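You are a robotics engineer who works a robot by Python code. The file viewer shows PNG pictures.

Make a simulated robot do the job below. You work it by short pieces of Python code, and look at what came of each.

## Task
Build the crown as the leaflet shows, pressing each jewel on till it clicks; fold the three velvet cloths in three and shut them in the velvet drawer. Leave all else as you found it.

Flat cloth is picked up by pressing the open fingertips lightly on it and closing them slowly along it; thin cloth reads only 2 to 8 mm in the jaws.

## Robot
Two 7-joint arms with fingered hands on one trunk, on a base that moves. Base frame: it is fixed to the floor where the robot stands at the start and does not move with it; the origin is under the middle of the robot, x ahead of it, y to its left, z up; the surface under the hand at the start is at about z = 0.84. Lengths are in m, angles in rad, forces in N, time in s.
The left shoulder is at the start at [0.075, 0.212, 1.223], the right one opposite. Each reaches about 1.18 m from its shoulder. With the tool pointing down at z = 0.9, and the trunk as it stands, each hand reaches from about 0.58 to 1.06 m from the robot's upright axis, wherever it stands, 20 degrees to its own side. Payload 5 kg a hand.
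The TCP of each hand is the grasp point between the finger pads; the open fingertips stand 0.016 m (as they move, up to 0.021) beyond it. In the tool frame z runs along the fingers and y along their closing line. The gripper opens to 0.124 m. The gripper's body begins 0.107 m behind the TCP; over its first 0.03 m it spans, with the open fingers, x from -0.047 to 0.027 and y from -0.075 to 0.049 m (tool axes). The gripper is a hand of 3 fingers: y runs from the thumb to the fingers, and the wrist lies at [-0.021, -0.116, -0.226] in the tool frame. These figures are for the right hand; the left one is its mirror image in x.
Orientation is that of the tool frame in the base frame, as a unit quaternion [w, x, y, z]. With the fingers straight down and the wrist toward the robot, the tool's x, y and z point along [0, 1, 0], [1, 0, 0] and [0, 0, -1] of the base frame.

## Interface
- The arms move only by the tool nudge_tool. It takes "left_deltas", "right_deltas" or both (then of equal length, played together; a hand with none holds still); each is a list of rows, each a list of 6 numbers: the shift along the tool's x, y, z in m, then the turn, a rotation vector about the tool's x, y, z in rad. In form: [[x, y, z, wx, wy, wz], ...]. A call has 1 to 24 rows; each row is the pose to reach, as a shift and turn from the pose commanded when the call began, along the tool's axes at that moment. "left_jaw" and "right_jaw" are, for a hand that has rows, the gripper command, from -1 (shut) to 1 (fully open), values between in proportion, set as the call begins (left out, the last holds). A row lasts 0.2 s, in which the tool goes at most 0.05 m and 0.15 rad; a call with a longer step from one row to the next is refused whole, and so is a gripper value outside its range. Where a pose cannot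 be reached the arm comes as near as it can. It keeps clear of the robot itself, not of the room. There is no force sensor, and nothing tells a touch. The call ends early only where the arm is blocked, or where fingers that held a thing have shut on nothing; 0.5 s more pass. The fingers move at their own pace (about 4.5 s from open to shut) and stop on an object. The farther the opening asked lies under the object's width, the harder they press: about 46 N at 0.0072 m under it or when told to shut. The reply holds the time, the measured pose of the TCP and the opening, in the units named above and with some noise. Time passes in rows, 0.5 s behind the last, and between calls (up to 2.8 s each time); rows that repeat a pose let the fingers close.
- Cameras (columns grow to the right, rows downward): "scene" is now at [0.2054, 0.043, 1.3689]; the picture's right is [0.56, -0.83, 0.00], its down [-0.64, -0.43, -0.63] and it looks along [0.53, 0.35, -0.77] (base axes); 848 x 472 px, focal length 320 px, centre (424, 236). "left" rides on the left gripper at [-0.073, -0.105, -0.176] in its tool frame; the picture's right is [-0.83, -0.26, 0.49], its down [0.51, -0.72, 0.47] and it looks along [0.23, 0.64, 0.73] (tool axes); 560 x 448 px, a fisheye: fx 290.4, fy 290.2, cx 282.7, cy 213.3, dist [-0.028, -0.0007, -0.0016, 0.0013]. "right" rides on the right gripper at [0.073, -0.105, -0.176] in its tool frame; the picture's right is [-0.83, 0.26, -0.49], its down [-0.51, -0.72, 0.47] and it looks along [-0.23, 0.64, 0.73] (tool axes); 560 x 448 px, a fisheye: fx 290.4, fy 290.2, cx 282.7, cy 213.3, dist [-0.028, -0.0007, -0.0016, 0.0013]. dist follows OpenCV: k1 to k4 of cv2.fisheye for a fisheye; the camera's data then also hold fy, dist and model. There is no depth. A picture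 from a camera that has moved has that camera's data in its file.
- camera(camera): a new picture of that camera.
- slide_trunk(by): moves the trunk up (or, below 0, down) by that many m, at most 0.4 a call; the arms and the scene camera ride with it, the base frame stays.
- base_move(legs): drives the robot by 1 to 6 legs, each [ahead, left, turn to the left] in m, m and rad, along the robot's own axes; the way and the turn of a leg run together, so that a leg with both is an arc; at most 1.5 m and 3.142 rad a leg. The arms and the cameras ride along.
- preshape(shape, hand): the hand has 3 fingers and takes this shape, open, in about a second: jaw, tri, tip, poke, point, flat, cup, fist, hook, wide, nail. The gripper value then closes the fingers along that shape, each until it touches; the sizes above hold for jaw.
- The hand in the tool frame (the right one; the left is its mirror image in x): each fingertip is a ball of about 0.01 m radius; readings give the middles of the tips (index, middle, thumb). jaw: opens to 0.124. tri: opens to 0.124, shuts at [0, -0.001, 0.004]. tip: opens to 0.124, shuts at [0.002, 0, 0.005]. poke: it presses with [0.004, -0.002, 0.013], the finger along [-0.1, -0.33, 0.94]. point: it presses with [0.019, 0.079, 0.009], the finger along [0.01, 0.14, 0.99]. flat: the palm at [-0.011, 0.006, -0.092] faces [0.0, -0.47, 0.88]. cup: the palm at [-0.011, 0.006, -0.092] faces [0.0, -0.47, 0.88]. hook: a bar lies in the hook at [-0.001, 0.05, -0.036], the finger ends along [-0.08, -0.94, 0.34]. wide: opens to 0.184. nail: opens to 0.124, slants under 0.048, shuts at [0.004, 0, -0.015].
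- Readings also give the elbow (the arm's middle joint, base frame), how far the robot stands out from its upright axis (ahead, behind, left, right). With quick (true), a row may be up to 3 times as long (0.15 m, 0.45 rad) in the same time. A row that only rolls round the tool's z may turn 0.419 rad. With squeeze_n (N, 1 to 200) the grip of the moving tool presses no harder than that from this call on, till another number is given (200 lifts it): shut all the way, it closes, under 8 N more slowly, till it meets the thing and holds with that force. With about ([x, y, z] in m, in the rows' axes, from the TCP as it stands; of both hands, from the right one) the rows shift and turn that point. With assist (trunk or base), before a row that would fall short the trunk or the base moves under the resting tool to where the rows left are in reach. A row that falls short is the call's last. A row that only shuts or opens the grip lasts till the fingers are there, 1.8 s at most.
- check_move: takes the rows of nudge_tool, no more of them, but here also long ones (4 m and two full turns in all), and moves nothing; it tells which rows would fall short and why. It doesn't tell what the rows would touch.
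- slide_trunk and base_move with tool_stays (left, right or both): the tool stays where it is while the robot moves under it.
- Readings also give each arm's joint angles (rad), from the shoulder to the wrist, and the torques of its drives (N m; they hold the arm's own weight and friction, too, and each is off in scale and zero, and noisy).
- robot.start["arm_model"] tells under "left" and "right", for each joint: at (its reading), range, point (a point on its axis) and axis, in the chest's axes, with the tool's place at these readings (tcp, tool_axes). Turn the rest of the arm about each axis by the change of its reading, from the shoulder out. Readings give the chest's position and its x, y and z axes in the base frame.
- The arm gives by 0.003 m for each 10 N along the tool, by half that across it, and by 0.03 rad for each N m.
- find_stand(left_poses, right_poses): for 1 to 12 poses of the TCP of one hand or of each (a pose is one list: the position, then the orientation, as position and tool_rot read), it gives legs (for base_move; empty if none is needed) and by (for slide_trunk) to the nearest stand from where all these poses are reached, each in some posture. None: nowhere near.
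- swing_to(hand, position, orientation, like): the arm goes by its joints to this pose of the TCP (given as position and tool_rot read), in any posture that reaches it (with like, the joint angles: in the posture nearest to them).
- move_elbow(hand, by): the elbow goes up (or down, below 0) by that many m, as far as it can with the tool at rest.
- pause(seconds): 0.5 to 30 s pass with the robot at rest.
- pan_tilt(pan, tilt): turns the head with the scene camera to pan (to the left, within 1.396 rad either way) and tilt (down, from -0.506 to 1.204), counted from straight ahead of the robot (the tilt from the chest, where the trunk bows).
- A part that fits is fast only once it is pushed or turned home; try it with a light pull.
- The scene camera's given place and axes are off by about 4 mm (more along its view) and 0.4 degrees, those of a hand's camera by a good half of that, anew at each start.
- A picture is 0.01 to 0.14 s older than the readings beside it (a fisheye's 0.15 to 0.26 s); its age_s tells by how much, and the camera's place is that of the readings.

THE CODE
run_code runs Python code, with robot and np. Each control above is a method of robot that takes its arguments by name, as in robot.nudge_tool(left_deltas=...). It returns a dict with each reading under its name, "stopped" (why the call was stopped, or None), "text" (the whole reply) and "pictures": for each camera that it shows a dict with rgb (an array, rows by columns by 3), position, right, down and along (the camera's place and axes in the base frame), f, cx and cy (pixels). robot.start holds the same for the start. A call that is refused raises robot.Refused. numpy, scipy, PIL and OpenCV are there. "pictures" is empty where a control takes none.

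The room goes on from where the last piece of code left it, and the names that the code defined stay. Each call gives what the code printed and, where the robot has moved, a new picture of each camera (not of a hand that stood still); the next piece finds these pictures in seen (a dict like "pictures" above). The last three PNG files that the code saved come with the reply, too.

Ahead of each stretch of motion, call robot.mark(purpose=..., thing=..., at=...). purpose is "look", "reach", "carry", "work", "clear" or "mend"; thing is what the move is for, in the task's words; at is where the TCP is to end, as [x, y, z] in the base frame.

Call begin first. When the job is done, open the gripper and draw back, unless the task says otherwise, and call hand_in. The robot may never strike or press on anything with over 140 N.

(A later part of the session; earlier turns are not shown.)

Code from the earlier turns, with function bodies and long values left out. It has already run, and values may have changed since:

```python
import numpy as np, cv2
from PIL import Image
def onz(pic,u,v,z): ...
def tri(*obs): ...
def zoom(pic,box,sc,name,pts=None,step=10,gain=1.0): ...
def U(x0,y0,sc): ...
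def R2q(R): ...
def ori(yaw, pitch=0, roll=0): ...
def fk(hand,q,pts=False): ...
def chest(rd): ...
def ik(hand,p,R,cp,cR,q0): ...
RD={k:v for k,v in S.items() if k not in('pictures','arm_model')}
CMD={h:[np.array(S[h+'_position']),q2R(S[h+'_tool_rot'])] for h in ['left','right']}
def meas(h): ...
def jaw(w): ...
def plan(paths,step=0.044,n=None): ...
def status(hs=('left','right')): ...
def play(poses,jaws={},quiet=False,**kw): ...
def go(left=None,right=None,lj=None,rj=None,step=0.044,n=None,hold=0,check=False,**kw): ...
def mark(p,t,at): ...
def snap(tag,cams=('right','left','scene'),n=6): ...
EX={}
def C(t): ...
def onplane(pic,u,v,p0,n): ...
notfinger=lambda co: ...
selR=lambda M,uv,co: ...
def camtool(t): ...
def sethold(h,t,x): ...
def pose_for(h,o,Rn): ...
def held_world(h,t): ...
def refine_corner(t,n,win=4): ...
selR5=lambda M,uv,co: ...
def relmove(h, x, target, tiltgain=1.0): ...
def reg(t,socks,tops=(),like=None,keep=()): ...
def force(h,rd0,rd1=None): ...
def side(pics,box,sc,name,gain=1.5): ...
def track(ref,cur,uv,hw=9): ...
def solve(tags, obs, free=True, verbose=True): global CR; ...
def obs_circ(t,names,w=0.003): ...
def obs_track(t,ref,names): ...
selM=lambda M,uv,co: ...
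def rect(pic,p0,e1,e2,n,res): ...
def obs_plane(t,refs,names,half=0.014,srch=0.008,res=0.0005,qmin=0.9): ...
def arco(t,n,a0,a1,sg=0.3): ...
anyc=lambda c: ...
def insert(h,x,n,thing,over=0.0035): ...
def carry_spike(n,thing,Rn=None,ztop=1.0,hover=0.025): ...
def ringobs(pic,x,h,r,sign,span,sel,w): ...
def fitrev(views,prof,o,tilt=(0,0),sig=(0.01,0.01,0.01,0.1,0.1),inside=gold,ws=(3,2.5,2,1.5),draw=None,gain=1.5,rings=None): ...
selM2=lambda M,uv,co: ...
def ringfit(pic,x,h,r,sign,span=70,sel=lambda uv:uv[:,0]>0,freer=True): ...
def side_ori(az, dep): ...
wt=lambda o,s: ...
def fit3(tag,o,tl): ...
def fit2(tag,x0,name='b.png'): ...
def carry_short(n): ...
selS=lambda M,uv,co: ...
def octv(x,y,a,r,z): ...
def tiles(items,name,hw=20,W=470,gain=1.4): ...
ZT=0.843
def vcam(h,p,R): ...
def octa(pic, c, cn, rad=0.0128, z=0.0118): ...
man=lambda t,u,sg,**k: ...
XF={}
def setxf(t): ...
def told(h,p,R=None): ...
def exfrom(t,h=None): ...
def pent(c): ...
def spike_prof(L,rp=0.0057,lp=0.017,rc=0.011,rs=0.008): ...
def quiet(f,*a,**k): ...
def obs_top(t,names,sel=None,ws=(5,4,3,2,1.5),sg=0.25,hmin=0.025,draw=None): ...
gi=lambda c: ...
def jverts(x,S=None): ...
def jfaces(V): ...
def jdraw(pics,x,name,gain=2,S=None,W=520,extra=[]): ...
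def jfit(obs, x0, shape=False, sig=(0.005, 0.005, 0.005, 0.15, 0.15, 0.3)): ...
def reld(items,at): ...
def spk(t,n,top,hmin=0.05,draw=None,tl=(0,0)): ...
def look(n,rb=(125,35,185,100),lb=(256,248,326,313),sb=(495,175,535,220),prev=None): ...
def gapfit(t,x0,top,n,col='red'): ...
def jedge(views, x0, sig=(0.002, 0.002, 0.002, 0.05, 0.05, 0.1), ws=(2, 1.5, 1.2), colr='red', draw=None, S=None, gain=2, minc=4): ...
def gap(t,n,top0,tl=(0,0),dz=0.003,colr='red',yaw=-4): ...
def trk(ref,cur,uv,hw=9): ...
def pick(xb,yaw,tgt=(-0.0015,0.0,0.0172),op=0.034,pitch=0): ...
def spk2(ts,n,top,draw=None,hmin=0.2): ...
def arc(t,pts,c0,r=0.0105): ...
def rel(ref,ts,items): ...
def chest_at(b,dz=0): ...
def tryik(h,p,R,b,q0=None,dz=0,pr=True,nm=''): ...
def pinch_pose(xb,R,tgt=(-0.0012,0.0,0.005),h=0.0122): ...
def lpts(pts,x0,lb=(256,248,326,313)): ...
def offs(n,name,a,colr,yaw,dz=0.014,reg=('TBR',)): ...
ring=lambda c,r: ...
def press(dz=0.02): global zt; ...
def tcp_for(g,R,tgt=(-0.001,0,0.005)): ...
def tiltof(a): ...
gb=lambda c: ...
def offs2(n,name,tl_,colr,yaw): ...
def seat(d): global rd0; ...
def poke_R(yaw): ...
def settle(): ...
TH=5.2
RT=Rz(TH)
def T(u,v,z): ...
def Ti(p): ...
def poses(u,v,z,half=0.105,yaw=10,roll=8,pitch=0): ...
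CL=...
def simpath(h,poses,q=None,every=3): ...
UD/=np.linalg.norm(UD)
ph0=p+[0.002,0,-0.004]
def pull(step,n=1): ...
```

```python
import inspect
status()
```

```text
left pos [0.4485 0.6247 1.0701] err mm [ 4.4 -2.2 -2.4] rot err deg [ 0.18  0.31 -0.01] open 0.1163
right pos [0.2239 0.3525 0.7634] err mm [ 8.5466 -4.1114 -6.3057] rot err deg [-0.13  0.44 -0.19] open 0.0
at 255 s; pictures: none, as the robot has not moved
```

```python
snap(95)
Image.fromarray(s95['rgb']).resize((1696,944),Image.BICUBIC).save('a.png')
Image.fromarray(l95['rgb']).resize((1120,896),Image.BICUBIC).save('b.png')
Image.fromarray(r95['rgb']).resize((1120,896),Image.BICUBIC).save('c.png')
print({k:v for k,v in RD.items() if k not in('pictures','text')})
print(ph0,UD,XF)
```

```text
{'stopped': None, 't': 254.7, 'left_position': [0.4485, 0.6247, 1.0701], 'left_tool_rot': [0.061, 0.747, 0.662, -0.004], 'left_opening': 0.1163, 'left_shape': 'jaw', 'left_fingertips': [[-0.0085, 0.0711, 0.0042], [0.0145, 0.0718, 0.0053], [-0.0004, -0.0717, 0.0019]], 'left_joint angles': [1.847, 0.984, -1.169, 2.238, 1.026, -1.358, 1.047], 'left_joint torques': [34.7, 2.16, 17.66, 0.77, -0.79, 0.87, -0.17], 'left_elbow': [0.1101, 1.058, 1.1739], 'right_position': [0.2239, 0.3525, 0.7634], 'right_tool_rot': [0.368, 0.576, 0.616, 0.392], 'right_opening': 0.0, 'right_shape': 'jaw', 'right_fingertips': [[0.0082, 0.0059, 0.004], [-0.0154, 0.0016, 0.0041], [-0.0005, -0.0052, 0.0019]], 'right_joint angles': [-0.007, 0.649, -0.752, 2.196, 1.267, 1.025, -1.232], 'right_joint torques': [-4.76, 5.58, -4.2, 20.54, -5.09, 0.64, 0.99], 'right_elbow': [-0.2539, -0.05, 0.864], 'trunk travel left (down, up)': [-0.418, 0.146], 'robot x, y, heading': [-0.2038, 0.4333, 0.087], 'stands out': [0.76, 0.26, 0.68, 0.58], 'chest position':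 [-0.1431, 0.441, 1.2332], 'chest axes': [[0.876, 0.0745, -0.4765], [-0.0842, 0.9964, 0.001], [0.4749, 0.0392, 0.8792]], 'head pan, tilt': [0.0, 0.749], "left joints allow a turn about the tool's z of": [3.84, -1.92], "right joints allow a turn about the tool's z of": [1.745, -1.571]}
[0.5466 0.3796 0.7697] [0.9976 0.0692 0.    ] {'left': (array([[ 0.9996, -0.0255,  0.0139],
       [ 0.0253,  0.9996,  0.0113],
       [-0.0142, -0.0109,  0.9998]]), array([-0.002 , -0.0129,  0.0117])), 'right': (array([[ 0.9997, -0.0215,  0.0084],
       [ 0.0215,  0.9998,  0.0007],
       [-0.0085, -0.0005,  1.    ]]), array([-0.0069, -0.0085,  0.0023]))}
at 258 s; pictures: a.png, b.png, c.png
```

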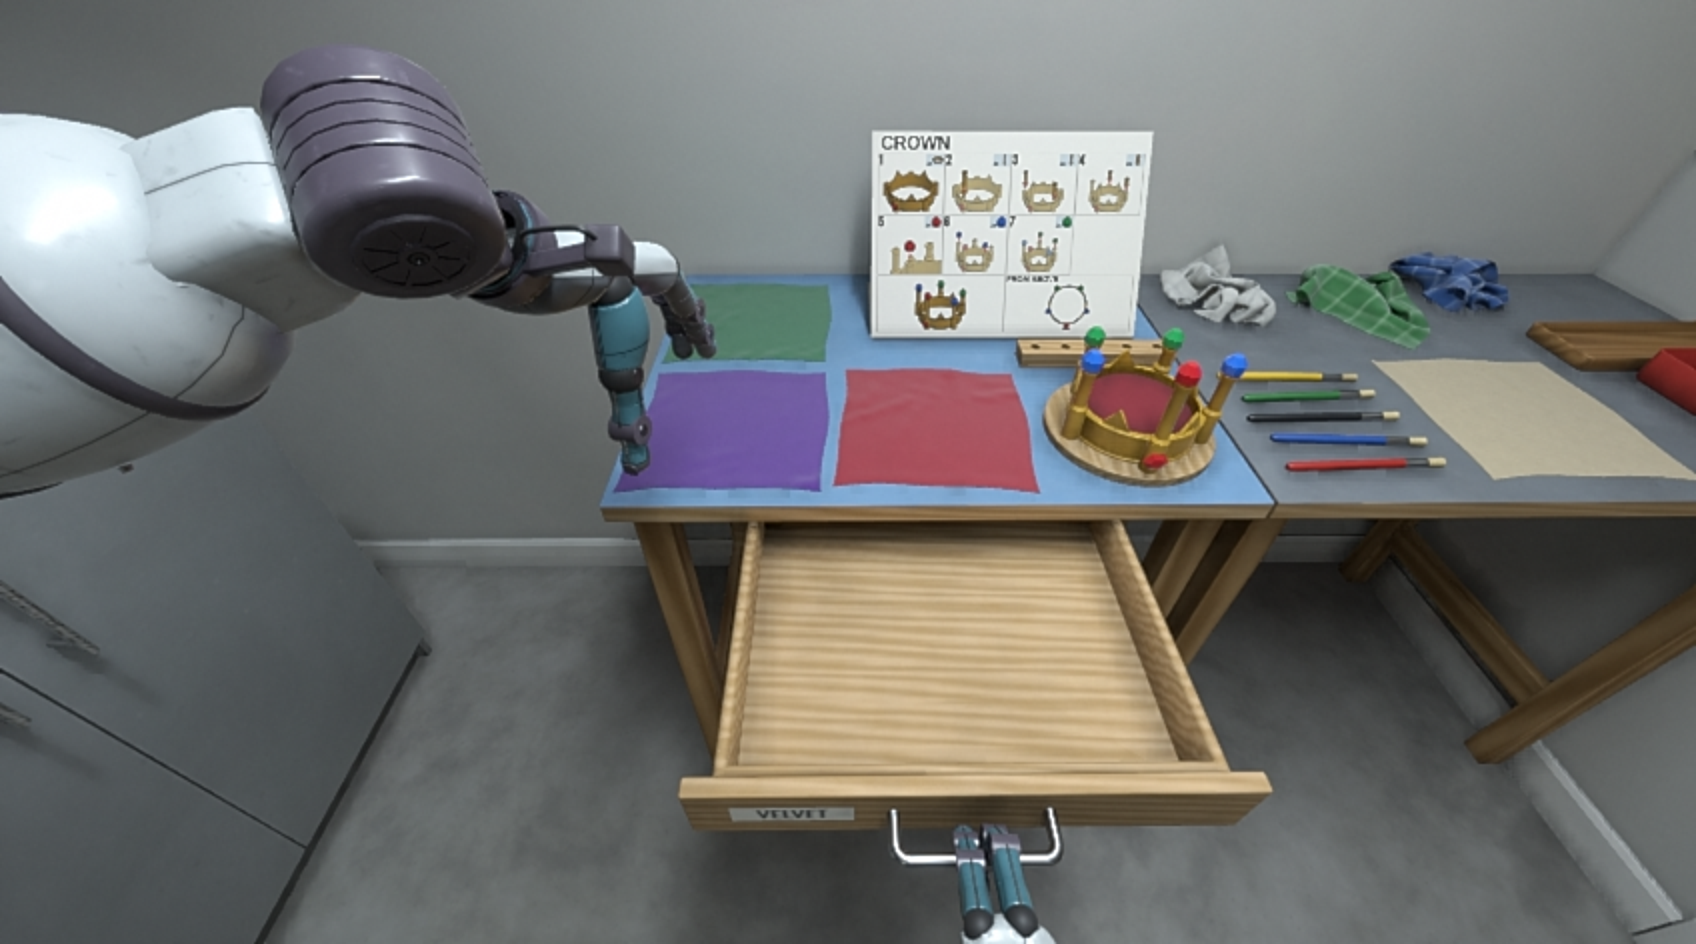

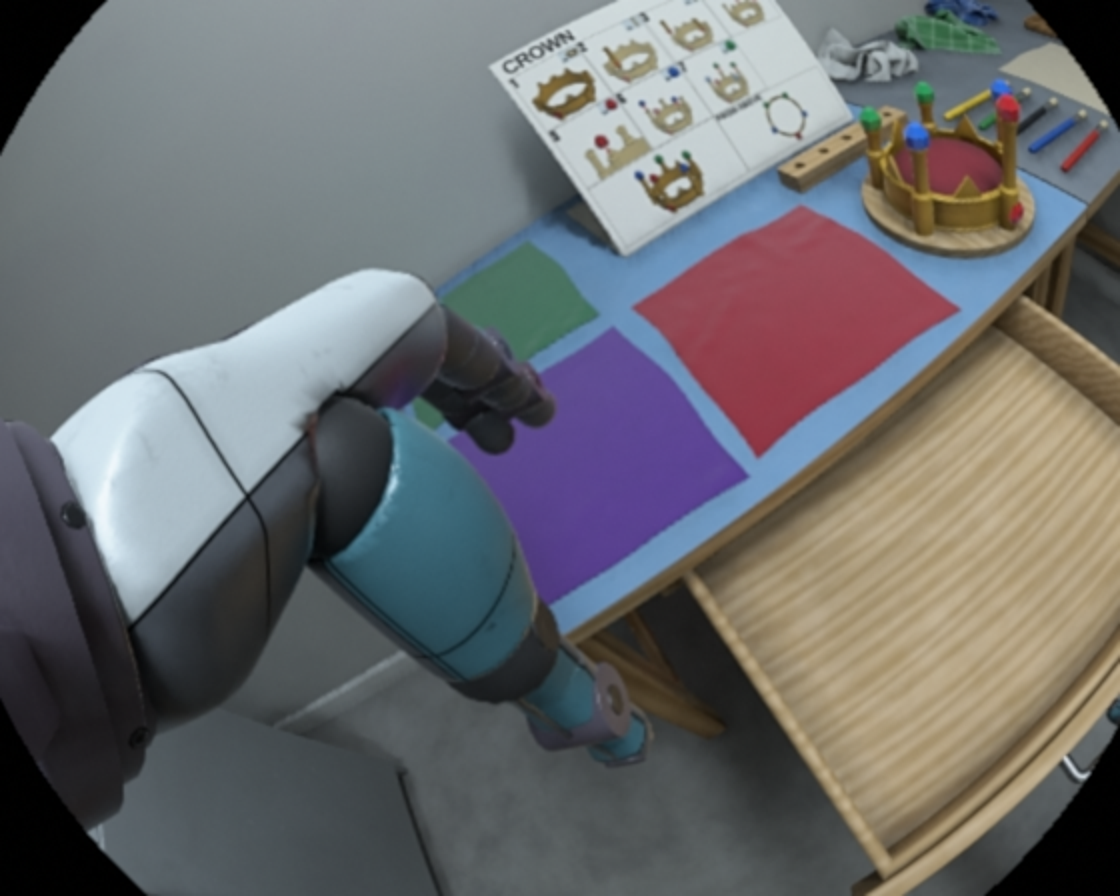

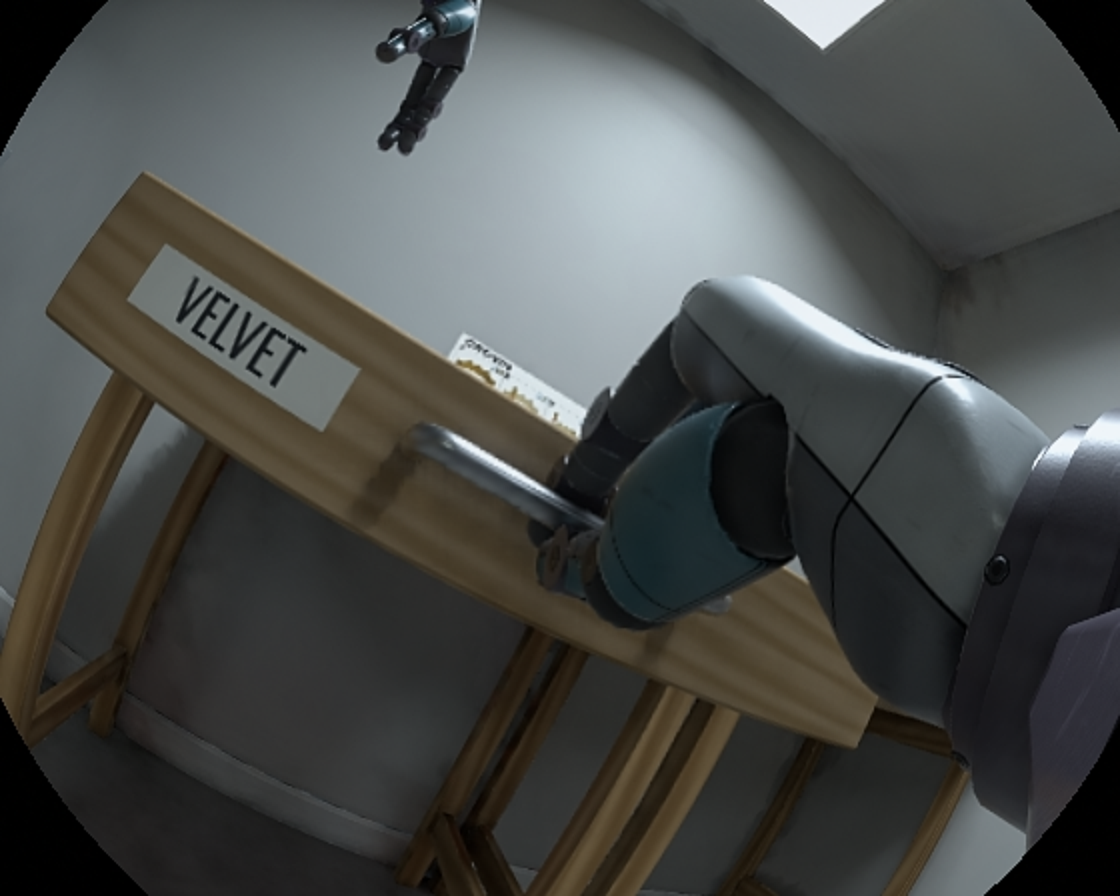

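```python
EX['s95']=EX['s92'].copy();EX['l95']=EX['l92'].copy()
print(s92['position'],s95['position'],l92['position'],l95['position'])
zoom(s95,(290,240,650,430),5,'a.png',gain=1.1)
zoom(l95,(320,130,560,448),4,'b.png',gain=1.1)
zoom(s95,(290,130,540,265),7,'c.png',gain=1.2)
am=robot.start['arm_model']
for h in am:
    print(h,[np.round(j['range'],2).tolist() for j in am[h]['joints']] if 'joints' in am[h] else am[h].keys())
```

```text
[0.0224 0.4563 1.3799] [0.0244 0.4553 1.3804] [0.321  0.5831 1.2424] [0.3232 0.5823 1.2416]
left dict_keys(['at', 'range', 'point', 'axis', 'slides', 'tcp', 'tool_axes'])
right dict_keys(['at', 'range', 'point', 'axis', 'slides', 'tcp', 'tool_axes'])
at 258 s; pictures: a.png, b.png, c.png
```

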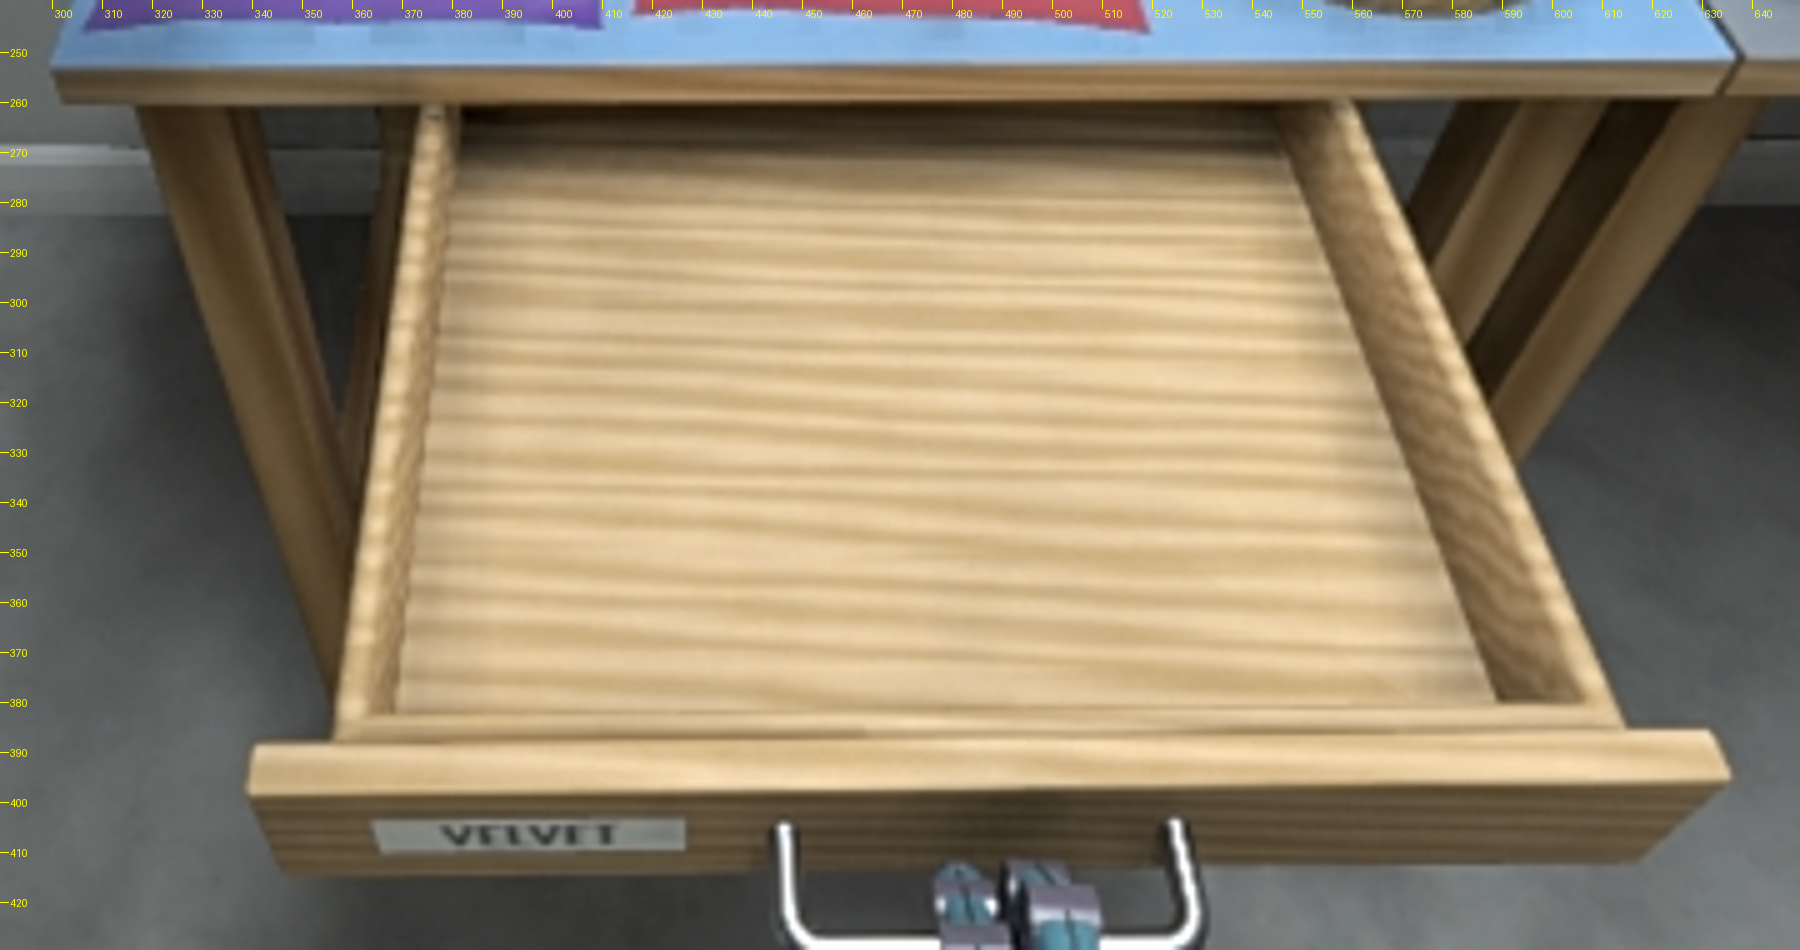

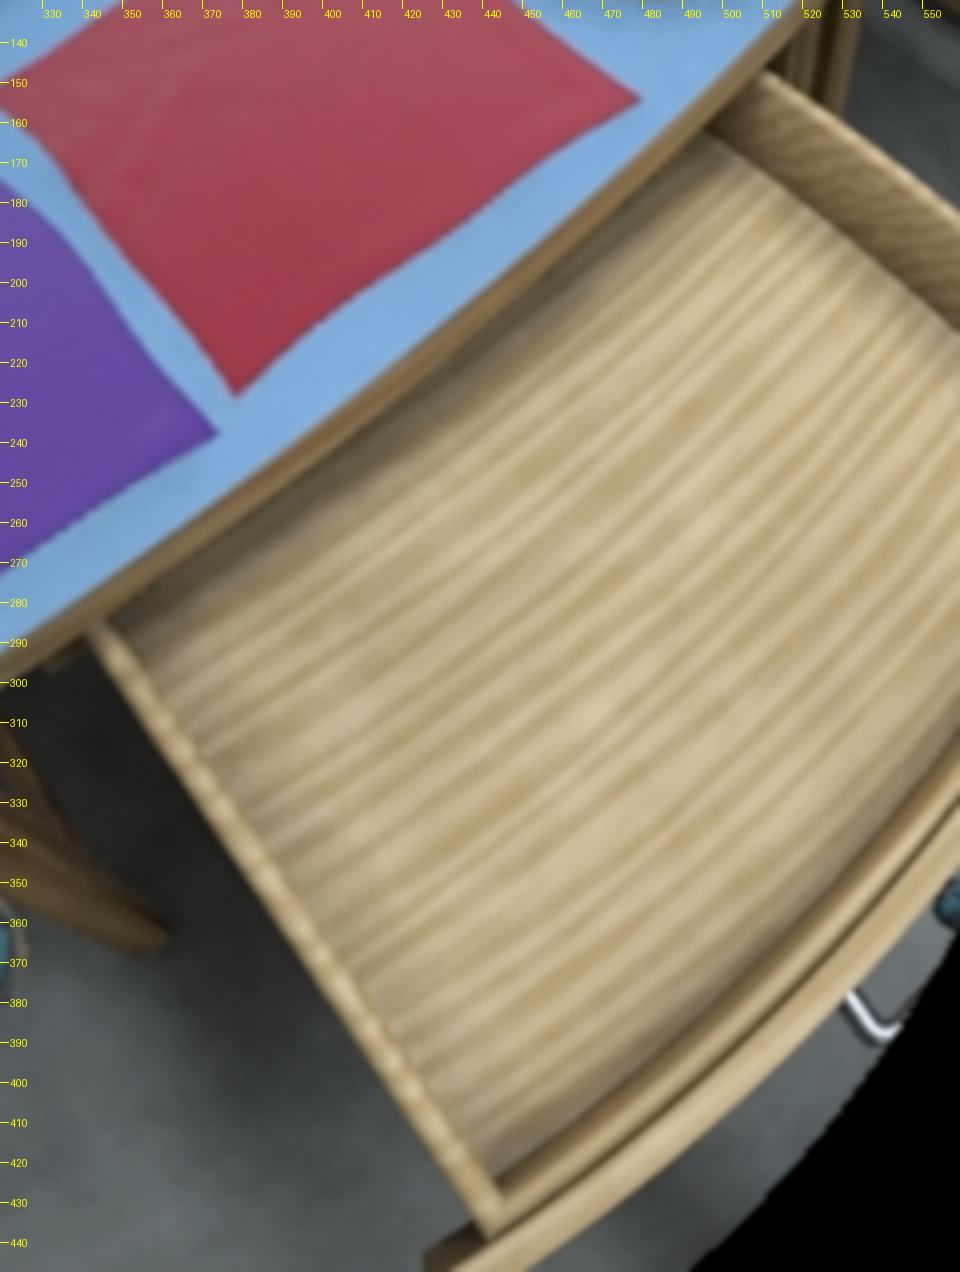

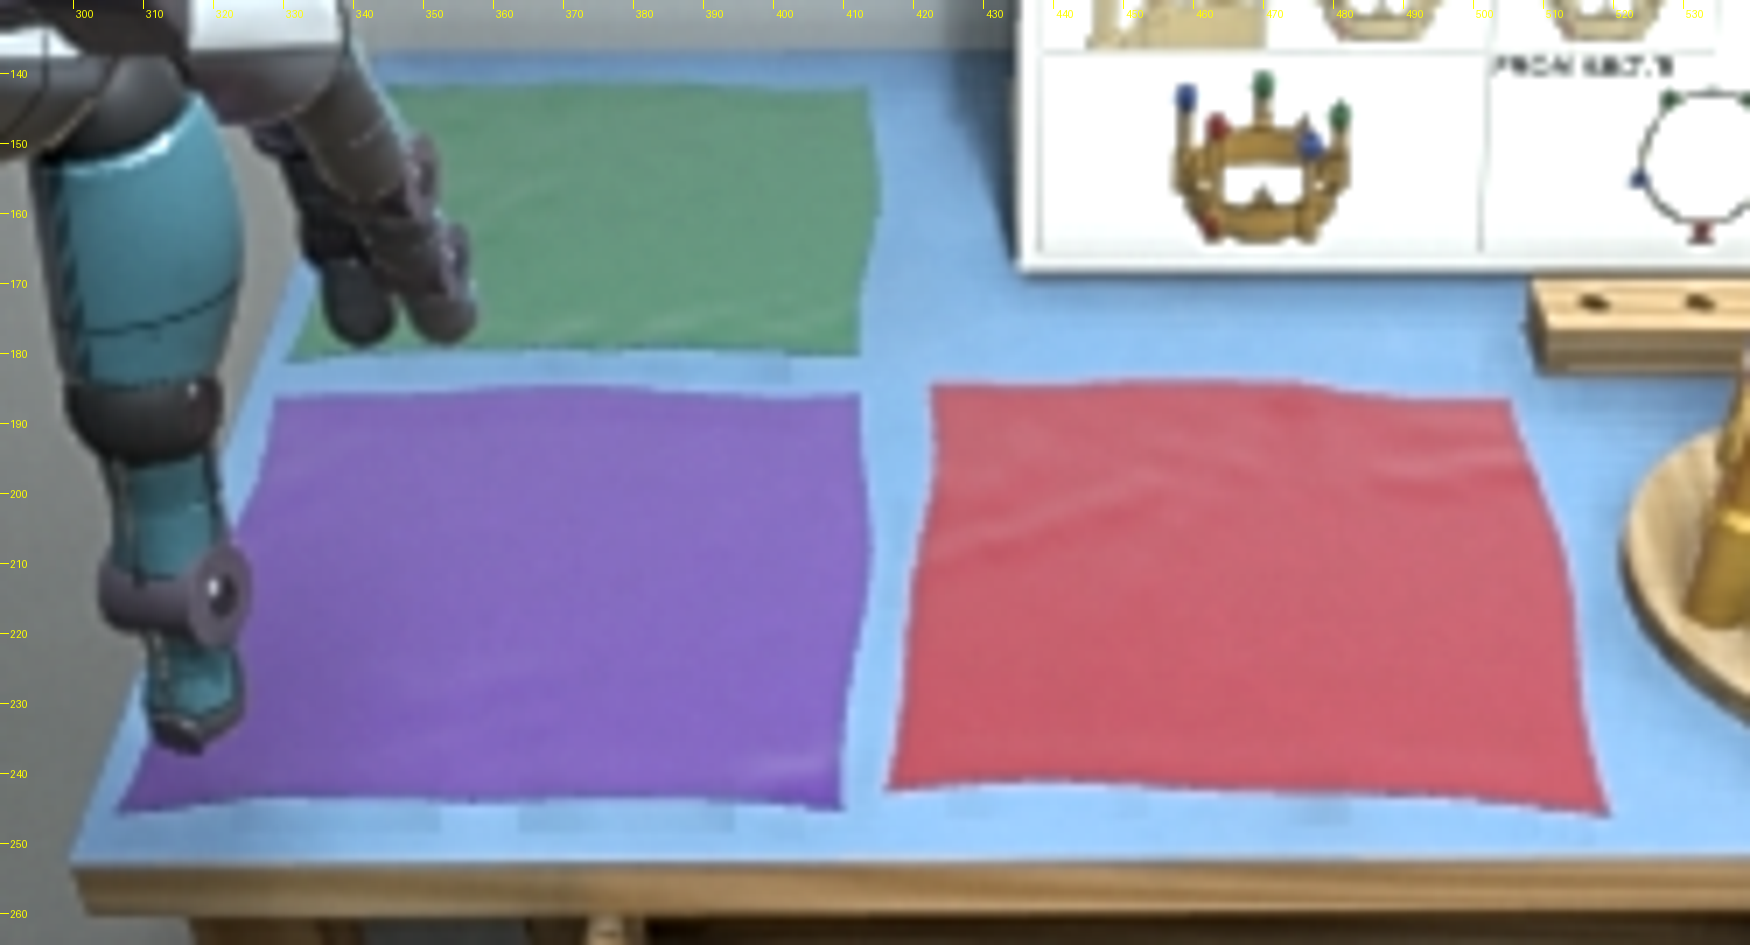

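```python
u=U(290,130,7)
obs=man('s95',u,0.5,red0=(1611,817),red1=(885,790),red2=(930,383),red3=(1509,400),purple0=(845,811),purple1=(116,812),purple2=(275,399),purple3=(861,394),green0=(860,355),green1=(286,362),green3=(868,88),tc=(69,865))
u=U(320,130,4)
obs+=man('l95',u,0.6,red0=(643,98),red1=(236,399),purple0=(220,433))
u=U(0,0,2)
obs+=man('l95',u,0.9,red2=(635,307),red3=(803,206),purple3=(613,327),green0=(599,315),green3=(528,242))
solve(['s95','l95'],obs,free=False)
S=C('s95');Lp=C('l95')
us=U(290,240,5);ul=U(320,130,4)
def tt(a,b): 
    r=tri((S,*us(*a)),(Lp,*ul(*b))); p=r[0] if isinstance(r,tuple) else r; print(Ti(p).round(4), r[1] if isinstance(r,tuple) else '')
tt((366,715),(503,1196))
uu=RT[:,0];vv=RT[:,1]
# panel corners on the panel face plane
for nm,xy in dict(tl=(246,796),tr=(1732,778),bl=(285,877),br=(1637,862)).items(): print(nm,Ti(onplane(S,*us(*xy),T(0.0135-0.324,0,0),uu)).round(4))
for z in (0.79,0.80,0.81):
    print(z,[Ti(onz(S,*us(*xy),z)).round(3)[:2].tolist() for xy in ((366,715),(1587,703),(447,110),(1330,105),(333,741),(1627,728),(254,744),(1712,730))],[Ti(onz(Lp,*ul(*xy),z)).round(3)[:2].tolist() for xy in ((503,1196),(108,622),(755,80),(958,240))])
for z in (0.735,0.745,0.755):
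    print('floor',z,[Ti(onz(S,*us(*xy),z)).round(3)[:2].tolist() for xy in ((395,710),(1498,702),(455,160),(1287,155))],[Ti(onz(Lp,*ul(*xy),z)).round(3)[:2].tolist() for xy in ((700,128),(958,332))])
for h in am: print(h,np.round(am[h]['range'],2).tolist())
```

```text
crown moved [0. 0. 0.] ex {'s95': [-0.2, -2.2, 4.0, -0.1, 3.9, 1.9], 'l95': [-1.8, 10.8, -0.4, -15.4, 10.3, 25.4]}
res [('s95', 'red1', [0.7, 0.2]), ('s95', 'red2', [-0.7, 0.3]), ('s95', 'red3', [0.4, -0.0]), ('s95', 'purple0', [-0.7, -0.1]), ('s95', 'purple1', [-0.4, 0.2]), ('s95', 'purple2', [-0.0, -0.5]), ('s95', 'green0', [-0.2, 0.4]), ('s95', 'tc', [1.2, -0.6]), ('l95', 'red1', [0.4, -0.8]), ('l95', 'purple0', [-0.5, 0.5]), ('l95', 'red2', [-2.1, 1.3]), ('l95', 'red3', [-0.4, -0.4]), ('l95', 'purple3', [0.5, -0.3]), ('l95', 'green0', [1.1, 0.2])]
[-0.2857 -0.1791  0.8046] [0.0005, 0.0005]
tl [-0.3105 -0.1392  0.7975]
tr [-0.3105 -0.6571  0.8045]
bl [-0.3105 -0.1397  0.7166]
br [-0.3105 -0.6583  0.722 ]
0.79 [[-0.28, -0.176], [-0.278, -0.626], [0.019, -0.177], [0.02, -0.623], [-0.289, -0.165], [-0.287, -0.637], [-0.29, -0.137], [-0.288, -0.667]] [[-0.288, -0.18], [0.009, -0.178], [0.011, -0.631], [-0.137, -0.626]]
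0.8 [[-0.284, -0.178], [-0.283, -0.62], [0.01, -0.179], [0.011, -0.617], [-0.293, -0.167], [-0.291, -0.631], [-0.294, -0.139], [-0.292, -0.661]] [[-0.286, -0.18], [0.004, -0.178], [0.006, -0.62], [-0.139, -0.616]]
0.81 [[-0.288, -0.18], [-0.287, -0.614], [0.001, -0.181], [0.002, -0.612], [-0.297, -0.169], [-0.295, -0.625], [-0.298, -0.142], [-0.296, -0.654]] [[-0.285, -0.179], [-0.001, -0.178], [0.001, -0.61], [-0.141, -0.606]]
floor 0.735 [[-0.255, -0.177], [-0.255, -0.622], [0.033, -0.175], [0.035, -0.62]] [[0.042, -0.625], [-0.159, -0.627]]
floor 0.745 [[-0.259, -0.179], [-0.259, -0.616], [0.025, -0.177], [0.026, -0.615]] [[0.037, -0.616], [-0.16, -0.618]]
floor 0.755 [[-0.264, -0.181], [-0.263, -0.611], [0.016, -0.178], [0.018, -0.61]] [[0.032, -0.607], [-0.161, -0.609]]
left [[-1.15, 2.97], [-0.4, 2.57], [-2.57, 2.57], [0.03, 2.51], [-2.86, 2.86], [-2.01, 2.01], [-3.0, 3.0]]
right [[-1.15, 2.97], [-0.4, 2.57], [-2.57, 2.57], [0.03, 2.51], [-2.86, 2.86], [-2.01, 2.01], [-3.0, 3.0]]
at 258 s; pictures: none, as the robot has not moved
```

```python
ZF=0.742
for k,c in CL.items(): print(k,[Ti(np.r_[p[:2],ZT])[:2].round(3).tolist() for p in np.array(c)])
def pq(p,R): return [float(x) for x in p]+[float(x) for x in R2q(R)]
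def fs(lst):
    r=robot.find_stand(left_poses=[pq(*P['left']) for P in lst],right_poses=[pq(*P['right']) for P in lst]); print(r['text'])
G=poses(0.381,-0.131,0.858,0.097,10,0,0)
fs([G])
Pp=poses(0.103,-0.13,0.858,0.097,10,0,0)
def bw(u,v,hd=TH): p=T(u,v,0); return (p[0],p[1],np.radians(hd))
qL=RD['left_joint angles']; qR=np.array(qL)*1
print(am['left']['at'],am['right']['at'])
```

```text
red [[0.019, -0.521], [0.031, -0.272], [0.28, -0.285], [0.269, -0.535]]
purple [[0.022, -0.256], [0.022, -0.006], [0.273, -0.009], [0.273, -0.258]]
green [[0.301, -0.256], [0.298, -0.009], [0.553, -0.008], [0.552, -0.256]]
legs: [[0.225, 0.15, 0.0]]
by: 0.0
(b, dz=0)
[-0.14207, 0.80809, 1.01439, 2.30314, 1.19189, -1.45159, 0.04869] [1.71479, 0.54926, -1.22435, 2.05251, 0.73025, -1.69332, 1.29015]
at 260 s; pictures: scene
```

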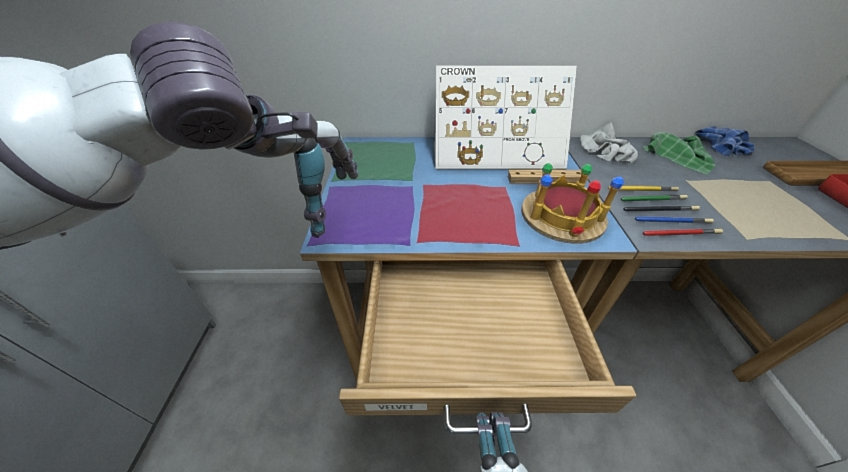

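```python
q0=np.array([1.75,0.75,-1.2,2.0,0.85,-1.5,1.15])
def test(b,P,nm,dz=0):
    out=[]
    for h in ('left','right'):
        q,e,er=tryik(h,*P[h],b,q0,dz=dz,nm=nm); 
for ub in (-0.753,-0.68,-0.62):
    b=bw(ub,-0.276);print('--- base u',ub)
    test(b,poses(0.381,-0.131,0.858,0.097,10,0,0),'green')
    test(b,poses(0.103,-0.131,0.858,0.097,10,0,0),'purpl')
    test(b,poses(-0.12,-0.36,1.0,0.097,10,0,0),'high ')
    test(b,poses(-0.17,-0.36,0.765,0.097,10,0,25),'row2 ')
    test(b,poses(-0.21,-0.36,0.765,0.097,10,0,-20),'row3 ')
    test(b,poses(-0.19,-0.36,0.9,0.097,10,0,-10),'row3h')
```

```text
--- base u -0.753
green left [ 1.87  0.23 -0.96  0.16  1.14 -0.78 -0.25] err 9.9 2.9 elbow [0.34 0.73 1.15] wrist [0.77 0.81 1.08]
green right [ 1.85 -0.25 -1.1   0.16  0.86 -0.62  0.24] err 44.2 10.8 elbow [0.32 0.37 1.14] wrist [0.73 0.51 1.07]
purpl left [ 1.61  0.98 -1.23  1.67  0.93 -1.02  0.68] err 0.0 0.0 elbow [0.14 1.03 1.1 ] wrist [0.51 0.79 1.08]
purpl right [ 1.72  0.28 -1.36  1.44  0.72 -1.22  0.93] err 0.0 0.0 elbow [0.32 0.13 1.07] wrist [0.54 0.51 1.08]
high  left [ 1.76  0.77 -1.21  2.27  0.85 -1.64  1.26] err 0.0 0.0 elbow [0.22 0.96 1.12] wrist [0.31 0.54 1.23]
high  right [ 1.74  0.93 -1.18  2.24  0.95 -1.42  0.98] err 0.0 0.0 elbow [ 0.17 -0.14  1.13] wrist [0.34 0.26 1.23]
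row2  left [ 1.27  0.83 -1.55  2.3  -0.29 -1.4   1.54] err 0.0 0.0 elbow [0.12 0.98 0.97] wrist [0.18 0.54 0.92]
row2  right [ 1.2   1.04 -1.42  2.28 -0.25 -1.    1.45] err 0.0 0.0 elbow [ 0.05 -0.17  1.02] wrist [0.21 0.24 0.92]
row3  left [ 1.48  0.75 -1.4   2.16  0.8  -1.52  1.28] err 0.0 0.0 elbow [0.18 0.95 1.02] wrist [0.31 0.52 1.02]
row3  right [ 1.49  0.9  -1.39  2.15  0.88 -1.36  0.99] err 0.0 0.0 elbow [ 0.15 -0.13  1.05] wrist [0.33 0.28 1.02]
row3h left [ 1.63  0.78 -1.3   2.32  0.84 -1.64  1.33] err 0.0 0.0 elbow [0.21 0.96 1.07] wrist [0.28 0.53 1.14]
row3h right [ 1.63  0.96 -1.27  2.3   0.93 -1.43  1.03] err 0.0 0.0 elbow [ 0.15 -0.15  1.1 ] wrist [0.31 0.27 1.14]
--- base u -0.68
green left [ 1.73  0.54 -1.12  0.83  1.08 -0.93  0.17] err 0.0 0.0 elbow [0.35 0.88 1.1 ] wrist [0.79 0.81 1.08]
green right [ 1.87 -0.26 -1.13  0.16  0.94 -0.8   0.2 ] err 4.8 1.4 elbow [0.39 0.39 1.15] wrist [0.81 0.53 1.08]
purpl left [ 1.58  1.09 -1.25  1.88  0.87 -1.04  0.81] err 0.0 0.0 elbow [0.17 1.07 1.11] wrist [0.51 0.79 1.08]
purpl right [ 1.68  0.35 -1.37  1.67  0.67 -1.32  1.05] err 0.0 0.0 elbow [0.37 0.1  1.06] wrist [0.54 0.51 1.08]
high  left [ 1.74  0.78 -1.22  2.44  0.85 -1.74  1.38] err 0.0 0.0 elbow [0.29 0.97 1.12] wrist [0.31 0.54 1.23]
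high  right [ 1.72  1.01 -1.17  2.42  0.95 -1.47  1.08] err 0.0 0.0 elbow [ 0.22 -0.15  1.14] wrist [0.34 0.26 1.23]
row2  left [ 1.22  0.82 -1.64  2.41 -0.41 -1.53  1.57] err 0.0 0.0 elbow [0.17 0.98 0.96] wrist [0.18 0.54 0.92]
row2  right [ 1.16  1.11 -1.51  2.41 -0.39 -1.08  1.52] err 0.0 0.0 elbow [ 0.1  -0.18  1.03] wrist [0.21 0.24 0.92]
row3  left [ 1.43  0.76 -1.44  2.31  0.73 -1.59  1.4 ] err 0.0 0.0 elbow [0.24 0.96 1.01] wrist [0.31 0.52 1.02]
row3  right [ 1.45  0.97 -1.43  2.31  0.8  -1.38  1.09] err 0.0 0.0 elbow [ 0.19 -0.14  1.05] wrist [0.33 0.28 1.02]
row3h left [ 1.56  0.76 -1.28  2.46  0.81 -1.76  1.43] err 2.1 0.7 elbow [0.27 0.96 1.05] wrist [0.29 0.53 1.14]
row3h right [ 1.64  1.03 -1.33  2.46  0.91 -1.45  1.14] err 1.2 0.4 elbow [ 0.2  -0.16  1.11] wrist [0.31 0.27 1.14]
--- base u -0.62
green left [ 1.68  0.7  -1.17  1.14  1.03 -0.97  0.36] err 0.0 0.0 elbow [0.37 0.94 1.09] wrist [0.79 0.81 1.08]
green right [ 1.79  0.02 -1.29  0.8   0.85 -1.    0.58] err 0.0 0.0 elbow [0.47 0.26 1.1 ] wrist [0.81 0.54 1.08]
purpl left [ 1.55  1.18 -1.27  2.04  0.82 -1.05  0.91] err 0.0 0.0 elbow [0.19 1.09 1.13] wrist [0.51 0.79 1.08]
purpl right [ 1.66  0.4  -1.39  1.84  0.63 -1.4   1.14] err 0.0 0.0 elbow [0.42 0.09 1.05] wrist [0.54 0.51 1.08]
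high  left [ 1.63  0.67 -1.08  2.46  0.92 -1.96  1.38] err 18.1 6.3 elbow [0.37 0.93 1.07] wrist [0.35 0.52 1.24]
high  right [ 2.12  1.07 -1.58  2.46  1.12 -1.32  1.18] err 17.1 6.0 elbow [ 0.27 -0.16  1.23] wrist [0.38 0.26 1.24]
row2  left [ 1.09  0.8  -1.66  2.46 -0.56 -1.61  1.53] err 5.2 0.8 elbow [0.2  0.98 0.92] wrist [0.18 0.54 0.91]
row2  right [ 1.17  1.15 -1.68  2.46 -0.57 -1.12  1.64] err 9.6 1.5 elbow [ 0.14 -0.18  1.04] wrist [0.21 0.23 0.91]
row3  left [ 1.38  0.76 -1.48  2.43  0.65 -1.66  1.49] err 0.0 0.0 elbow [0.29 0.97 0.99] wrist [0.31 0.52 1.02]
row3  right [ 1.41  1.03 -1.47  2.44  0.73 -1.41  1.17] err 0.0 0.0 elbow [ 0.23 -0.15  1.05] wrist [0.33 0.28 1.02]
row3h left [ 1.46  0.64 -1.19  2.46  0.88 -1.96  1.44] err 24.0 8.1 elbow [0.34 0.92 1.  ] wrist [0.34 0.5  1.15]
row3h right [ 2.03  1.04 -1.76  2.46  1.09 -1.29  1.21] err 25.6 8.8 elbow [ 0.28 -0.16  1.21] wrist [0.37 0.27 1.14]
at 260 s; pictures: none, as the robot has not moved
```

```python
pm=np.array(RD['right_position']); Rr=CMD['right'][1]
p1=CMD['right'][0]+0.007*UD+np.array([0,-0.002,-0.003])
mark('clear','velvet drawer handle',p1-0.045*Rr[:,2])
play({'right':[(p1,Rr)]*5},{'right':jaw(0.046)})
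print(RD['right_fingertips'])
if RD['right_opening']>0.03:
    go(right=[p1-0.045*Rr[:,2]+np.array([0,0,0.002])],step=0.02)
    print(RD['right_fingertips'])
```

```text
t 261.5
right pos [0.2236 0.3544 0.7645] err mm [ 1.2634 -0.696  -2.2057] rot err deg [-0.17  0.26 -0.12] open 0.0361
[[0.0076, 0.0269, 0.0037], [-0.015, 0.0296, 0.0053], [0.0, -0.0297, 0.0028]]
t 262.9
right pos [0.1835 0.3508 0.7852] err mm [ 2.0088 -1.4623 -2.1772] rot err deg [-0.17  0.39 -0.12] open 0.0471
[[0.0088, 0.033, 0.0048], [-0.0149, 0.0333, 0.0051], [-0.0001, -0.0343, 0.0035]]
at 263 s; pictures: scene, right
```

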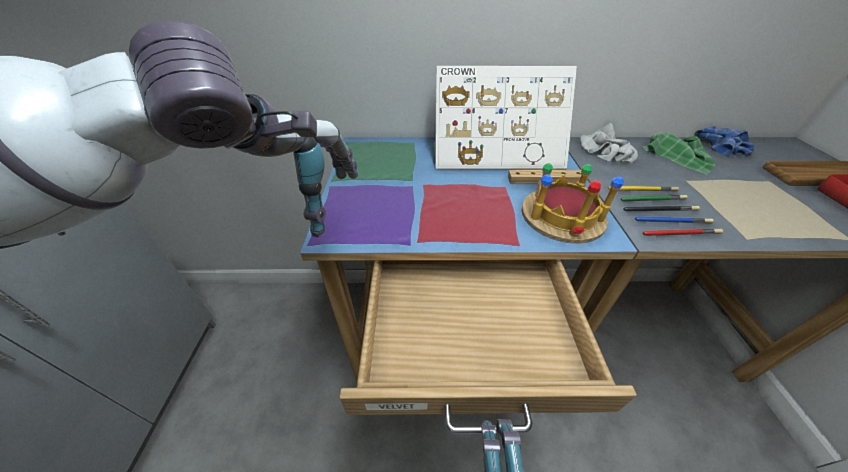

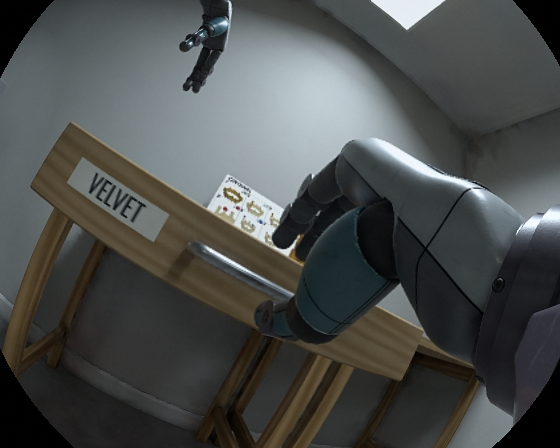

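```python
OFF={'left':np.array([-0.005,0.015,-0.004]),'right':np.array([-0.006,0.002,-0.002])}  # world - told
def tw(P): return {h:(P[h][0]-OFF[h],P[h][1]) for h in P}
Pp=tw(poses(0.191,-0.1325,0.915,0.096,10,0,1))
wr=[(T(-0.372,-0.395,0.87),ori(TH,52)),(T(-0.28,-0.37,0.955),ori(TH+3,30)),(T(-0.05,-0.29,0.97),ori(TH+8,8)),(T(0.12,-0.24,0.945),ori(TH+10,1)),Pp['right']]
wl=[(T(0.05,-0.06,1.02),ori(TH-10,1)),Pp['left']]
ps=plan({'left':wl,'right':wr},0.044,None); print(len(ps['right']))
simpath('right',ps['right'],every=2);simpath('left',ps['left'],every=4)
go(left=wl,right=wr,check=True)
print(min(np.linalg.norm(a[0]-b[0]) for a,b in zip(ps['left'],ps['right'])))
```

```text
19
0 [-0.1   0.7  -0.76  2.36  1.31  1.02 -1.36] 0.0 0.0 elbow [-0.28 -0.07  0.89]
2 [ 0.58  0.89 -1.49  2.46  1.59  1.55 -1.57] 32.6 11.6 elbow [-0.05 -0.11  0.9 ]
4 [ 1.09  0.66 -1.74  2.46  1.96  1.96 -1.77] 70.1 23.2 elbow [ 0.13 -0.01  0.89]
6 [ 0.82  0.15 -0.63  2.46  2.79  1.96 -2.73] 59.8 15.2 elbow [0.08 0.2  0.78]
8 [ 0.71 -0.04 -0.44  2.46  2.81  1.75 -2.95] 6.3 5.0 elbow [0.02 0.28 0.76]
10 [ 0.88 -0.13 -0.4   2.23  2.81  1.8  -2.95] 8.5 8.2 elbow [0.09 0.33 0.8 ]
12 [ 1.01 -0.21 -0.34  1.97  2.81  1.77 -2.95] 9.5 10.2 elbow [0.14 0.36 0.83]
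14 [ 1.14 -0.27 -0.27  1.69  2.81  1.68 -2.95] 9.3 10.9 elbow [0.18 0.39 0.87]
16 [ 1.27 -0.31 -0.18  1.39  2.81  1.54 -2.95] 8.8 10.9 elbow [0.22 0.41 0.92]
18 [ 1.34 -0.32 -0.13  1.21  2.81  1.43 -2.95] 8.3 10.4 elbow [0.24 0.42 0.95]
0 [ 1.85  1.   -1.17  2.23  1.03 -1.35  1.03] 0.0 0.0 elbow [0.11 1.06 1.17]
4 [ 1.84  1.   -1.19  2.06  1.05 -1.3   0.88] 0.0 0.0 elbow [0.1  1.06 1.17]
8 [ 1.84  0.94 -1.22  1.86  1.04 -1.26  0.75] 0.0 0.0 elbow [0.13 1.05 1.16]
12 [ 1.81  0.85 -1.24  1.66  1.03 -1.17  0.65] 0.0 0.0 elbow [0.16 1.02 1.15]
16 [ 1.79  0.74 -1.26  1.43  1.02 -1.07  0.55] 0.0 0.0 elbow [0.19 0.98 1.13]
18 [ 1.78  0.71 -1.27  1.36  1.02 -1.04  0.52] 0.0 0.0 elbow [0.2  0.97 1.12]
19 rows: right hand would fall short: row 3, 4, 5, 6, 7, 8, 9, 10, 11, 12, 13, 14, 15, 16, 17, 18, 19 (row 3: joint 4 at its end (1 is at the shoulder); short by 0.036 m and 0.122 rad; another posture of the arm reaches the last pose; with assist the robot looks for a place from which the rows are in reach)
left fingertips at the last pose, as now bent (base frame): [[0.793, 0.731, 0.914], [0.796, 0.754, 0.913], [0.651, 0.751, 0.914]]
right fingertips at the last pose, as now bent (base frame): [[0.771, 0.584, 0.909], [0.777, 0.561, 0.909], [0.708, 0.558, 0.909]]
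0.17916849051355255
at 265 s; pictures: scene
```

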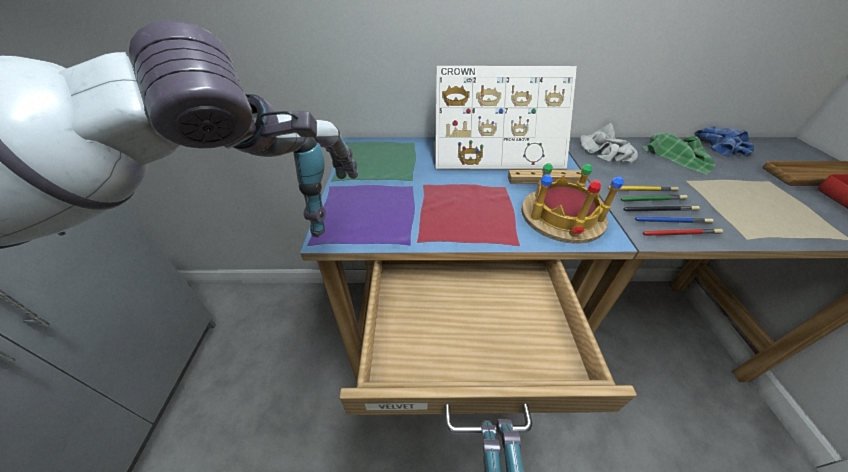

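```python
wr=[(T(-0.378,-0.392,0.835),ori(TH,68)),(T(-0.34,-0.375,0.875),ori(TH,69)),(T(-0.24,-0.34,0.915),ori(TH+2,66)),(T(-0.12,-0.32,0.97),ori(TH+4,60))]
ps=plan({'right':wr},0.044,None); print(len(ps['right']))
qa=simpath('right',ps['right'],every=1)
go(right=wr,check=True)
cp,cR=chest(RD)
qb,e,er=ik('right',*Pp['right'],cp,cR,np.array([1.72,0.2,-1.35,1.25,0.75,-1.15,0.8]));print(qb.round(2),e,er)
for s in np.linspace(0,1,11):
    q=qa+(qb-qa)*s; p,R,P,A=fk('right',q,True); print(round(s,1),Ti(cp+cR@p).round(3),'z axis',(RT.T@cR@R[:,2]).round(2),'wrist',Ti(cp+cR@P[5]).round(2),'elbow',Ti(cp+cR@P[3]).round(2))
```

```text
10
0 [-0.09  0.7  -0.78  2.31  1.21  1.06 -1.27] 0.0 0.0 elbow [-0.27 -0.07  0.89]
1 [-0.08  0.7  -0.78  2.38  1.21  1.04 -1.32] 0.0 0.0 elbow [-0.27 -0.07  0.89]
2 [-0.03  0.65 -0.76  2.41  1.29  0.97 -1.41] 0.0 0.0 elbow [-0.26 -0.05  0.87]
3 [ 0.05  0.6  -0.74  2.43  1.42  0.9  -1.53] 0.0 0.0 elbow [-0.24 -0.03  0.84]
4 [ 0.13  0.55 -0.73  2.44  1.57  0.84 -1.66] 0.0 0.0 elbow [-0.21 -0.    0.82]
5 [ 0.23  0.51 -0.71  2.43  1.75  0.82 -1.79] 0.0 0.0 elbow [-0.18  0.01  0.8 ]
6 [ 0.34  0.48 -0.71  2.42  1.94  0.84 -1.94] 0.0 0.0 elbow [-0.13  0.03  0.79]
7 [ 0.46  0.47 -0.71  2.41  2.12  0.89 -2.05] 0.0 0.0 elbow [-0.08  0.04  0.78]
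8 [ 0.55  0.46 -0.7   2.39  2.25  0.92 -2.12] 0.0 0.0 elbow [-0.04  0.05  0.79]
9 [ 0.59  0.45 -0.7   2.38  2.3   0.94 -2.14] 0.0 0.0 elbow [-0.02  0.05  0.79]
10 rows: every row is in reach
right fingertips at the last pose, as now bent (base frame): [[0.453, 0.461, 0.994], [0.457, 0.438, 0.994], [0.42, 0.447, 0.936]]
[ 1.79  0.28 -1.28  1.23  0.8  -1.18  0.78] 2.4295020468434866e-07 2.920739441318557e-06
0.0 [-0.12 -0.32  0.97] z axis [ 0.86  0.06 -0.5 ] wrist [-0.37 -0.36  0.98] elbow [-0.61 -0.68  0.79]
0.1 [-0.088 -0.256  1.015] z axis [ 0.91  0.27 -0.31] wrist [-0.33 -0.34  0.97] elbow [-0.56 -0.67  0.79]
0.2 [-0.073 -0.186  1.044] z axis [ 0.85  0.49 -0.18] wrist [-0.28 -0.32  0.97] elbow [-0.51 -0.66  0.81]
0.3 [-0.07  -0.119  1.049] z axis [ 0.7   0.69 -0.16] wrist [-0.23 -0.3   0.97] elbow [-0.46 -0.65  0.83]
0.4 [-0.067 -0.064  1.031] z axis [ 0.52  0.82 -0.25] wrist [-0.19 -0.28  0.98] elbow [-0.41 -0.64  0.85]
0.5 [-0.057 -0.029  0.994] z axis [ 0.34  0.84 -0.43] wrist [-0.14 -0.27  0.99] elbow [-0.37 -0.63  0.88]
0.6 [-0.031 -0.02   0.948] z axis [ 0.2   0.74 -0.64] wrist [-0.09 -0.26  1.  ] elbow [-0.33 -0.63  0.92]
0.7 [ 0.011 -0.038  0.907] z axis [ 0.1   0.57 -0.82] wrist [-0.05 -0.26  1.02] elbow [-0.3  -0.62  0.96]
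0.8 [ 0.067 -0.082  0.883] z axis [ 0.04  0.36 -0.93] wrist [-0.   -0.26  1.06] elbow [-0.27 -0.61  1.01]
0.9 [ 0.132 -0.148  0.884] z axis [ 0.01  0.16 -0.99] wrist [ 0.04 -0.26  1.09] elbow [-0.24 -0.6   1.06]
1.0 [ 0.197 -0.231  0.917] z axis [ 0.02  0.   -1.  ] wrist [ 0.08 -0.27  1.14] elbow [-0.22 -0.59  1.11]
at 267 s; pictures: scene
```

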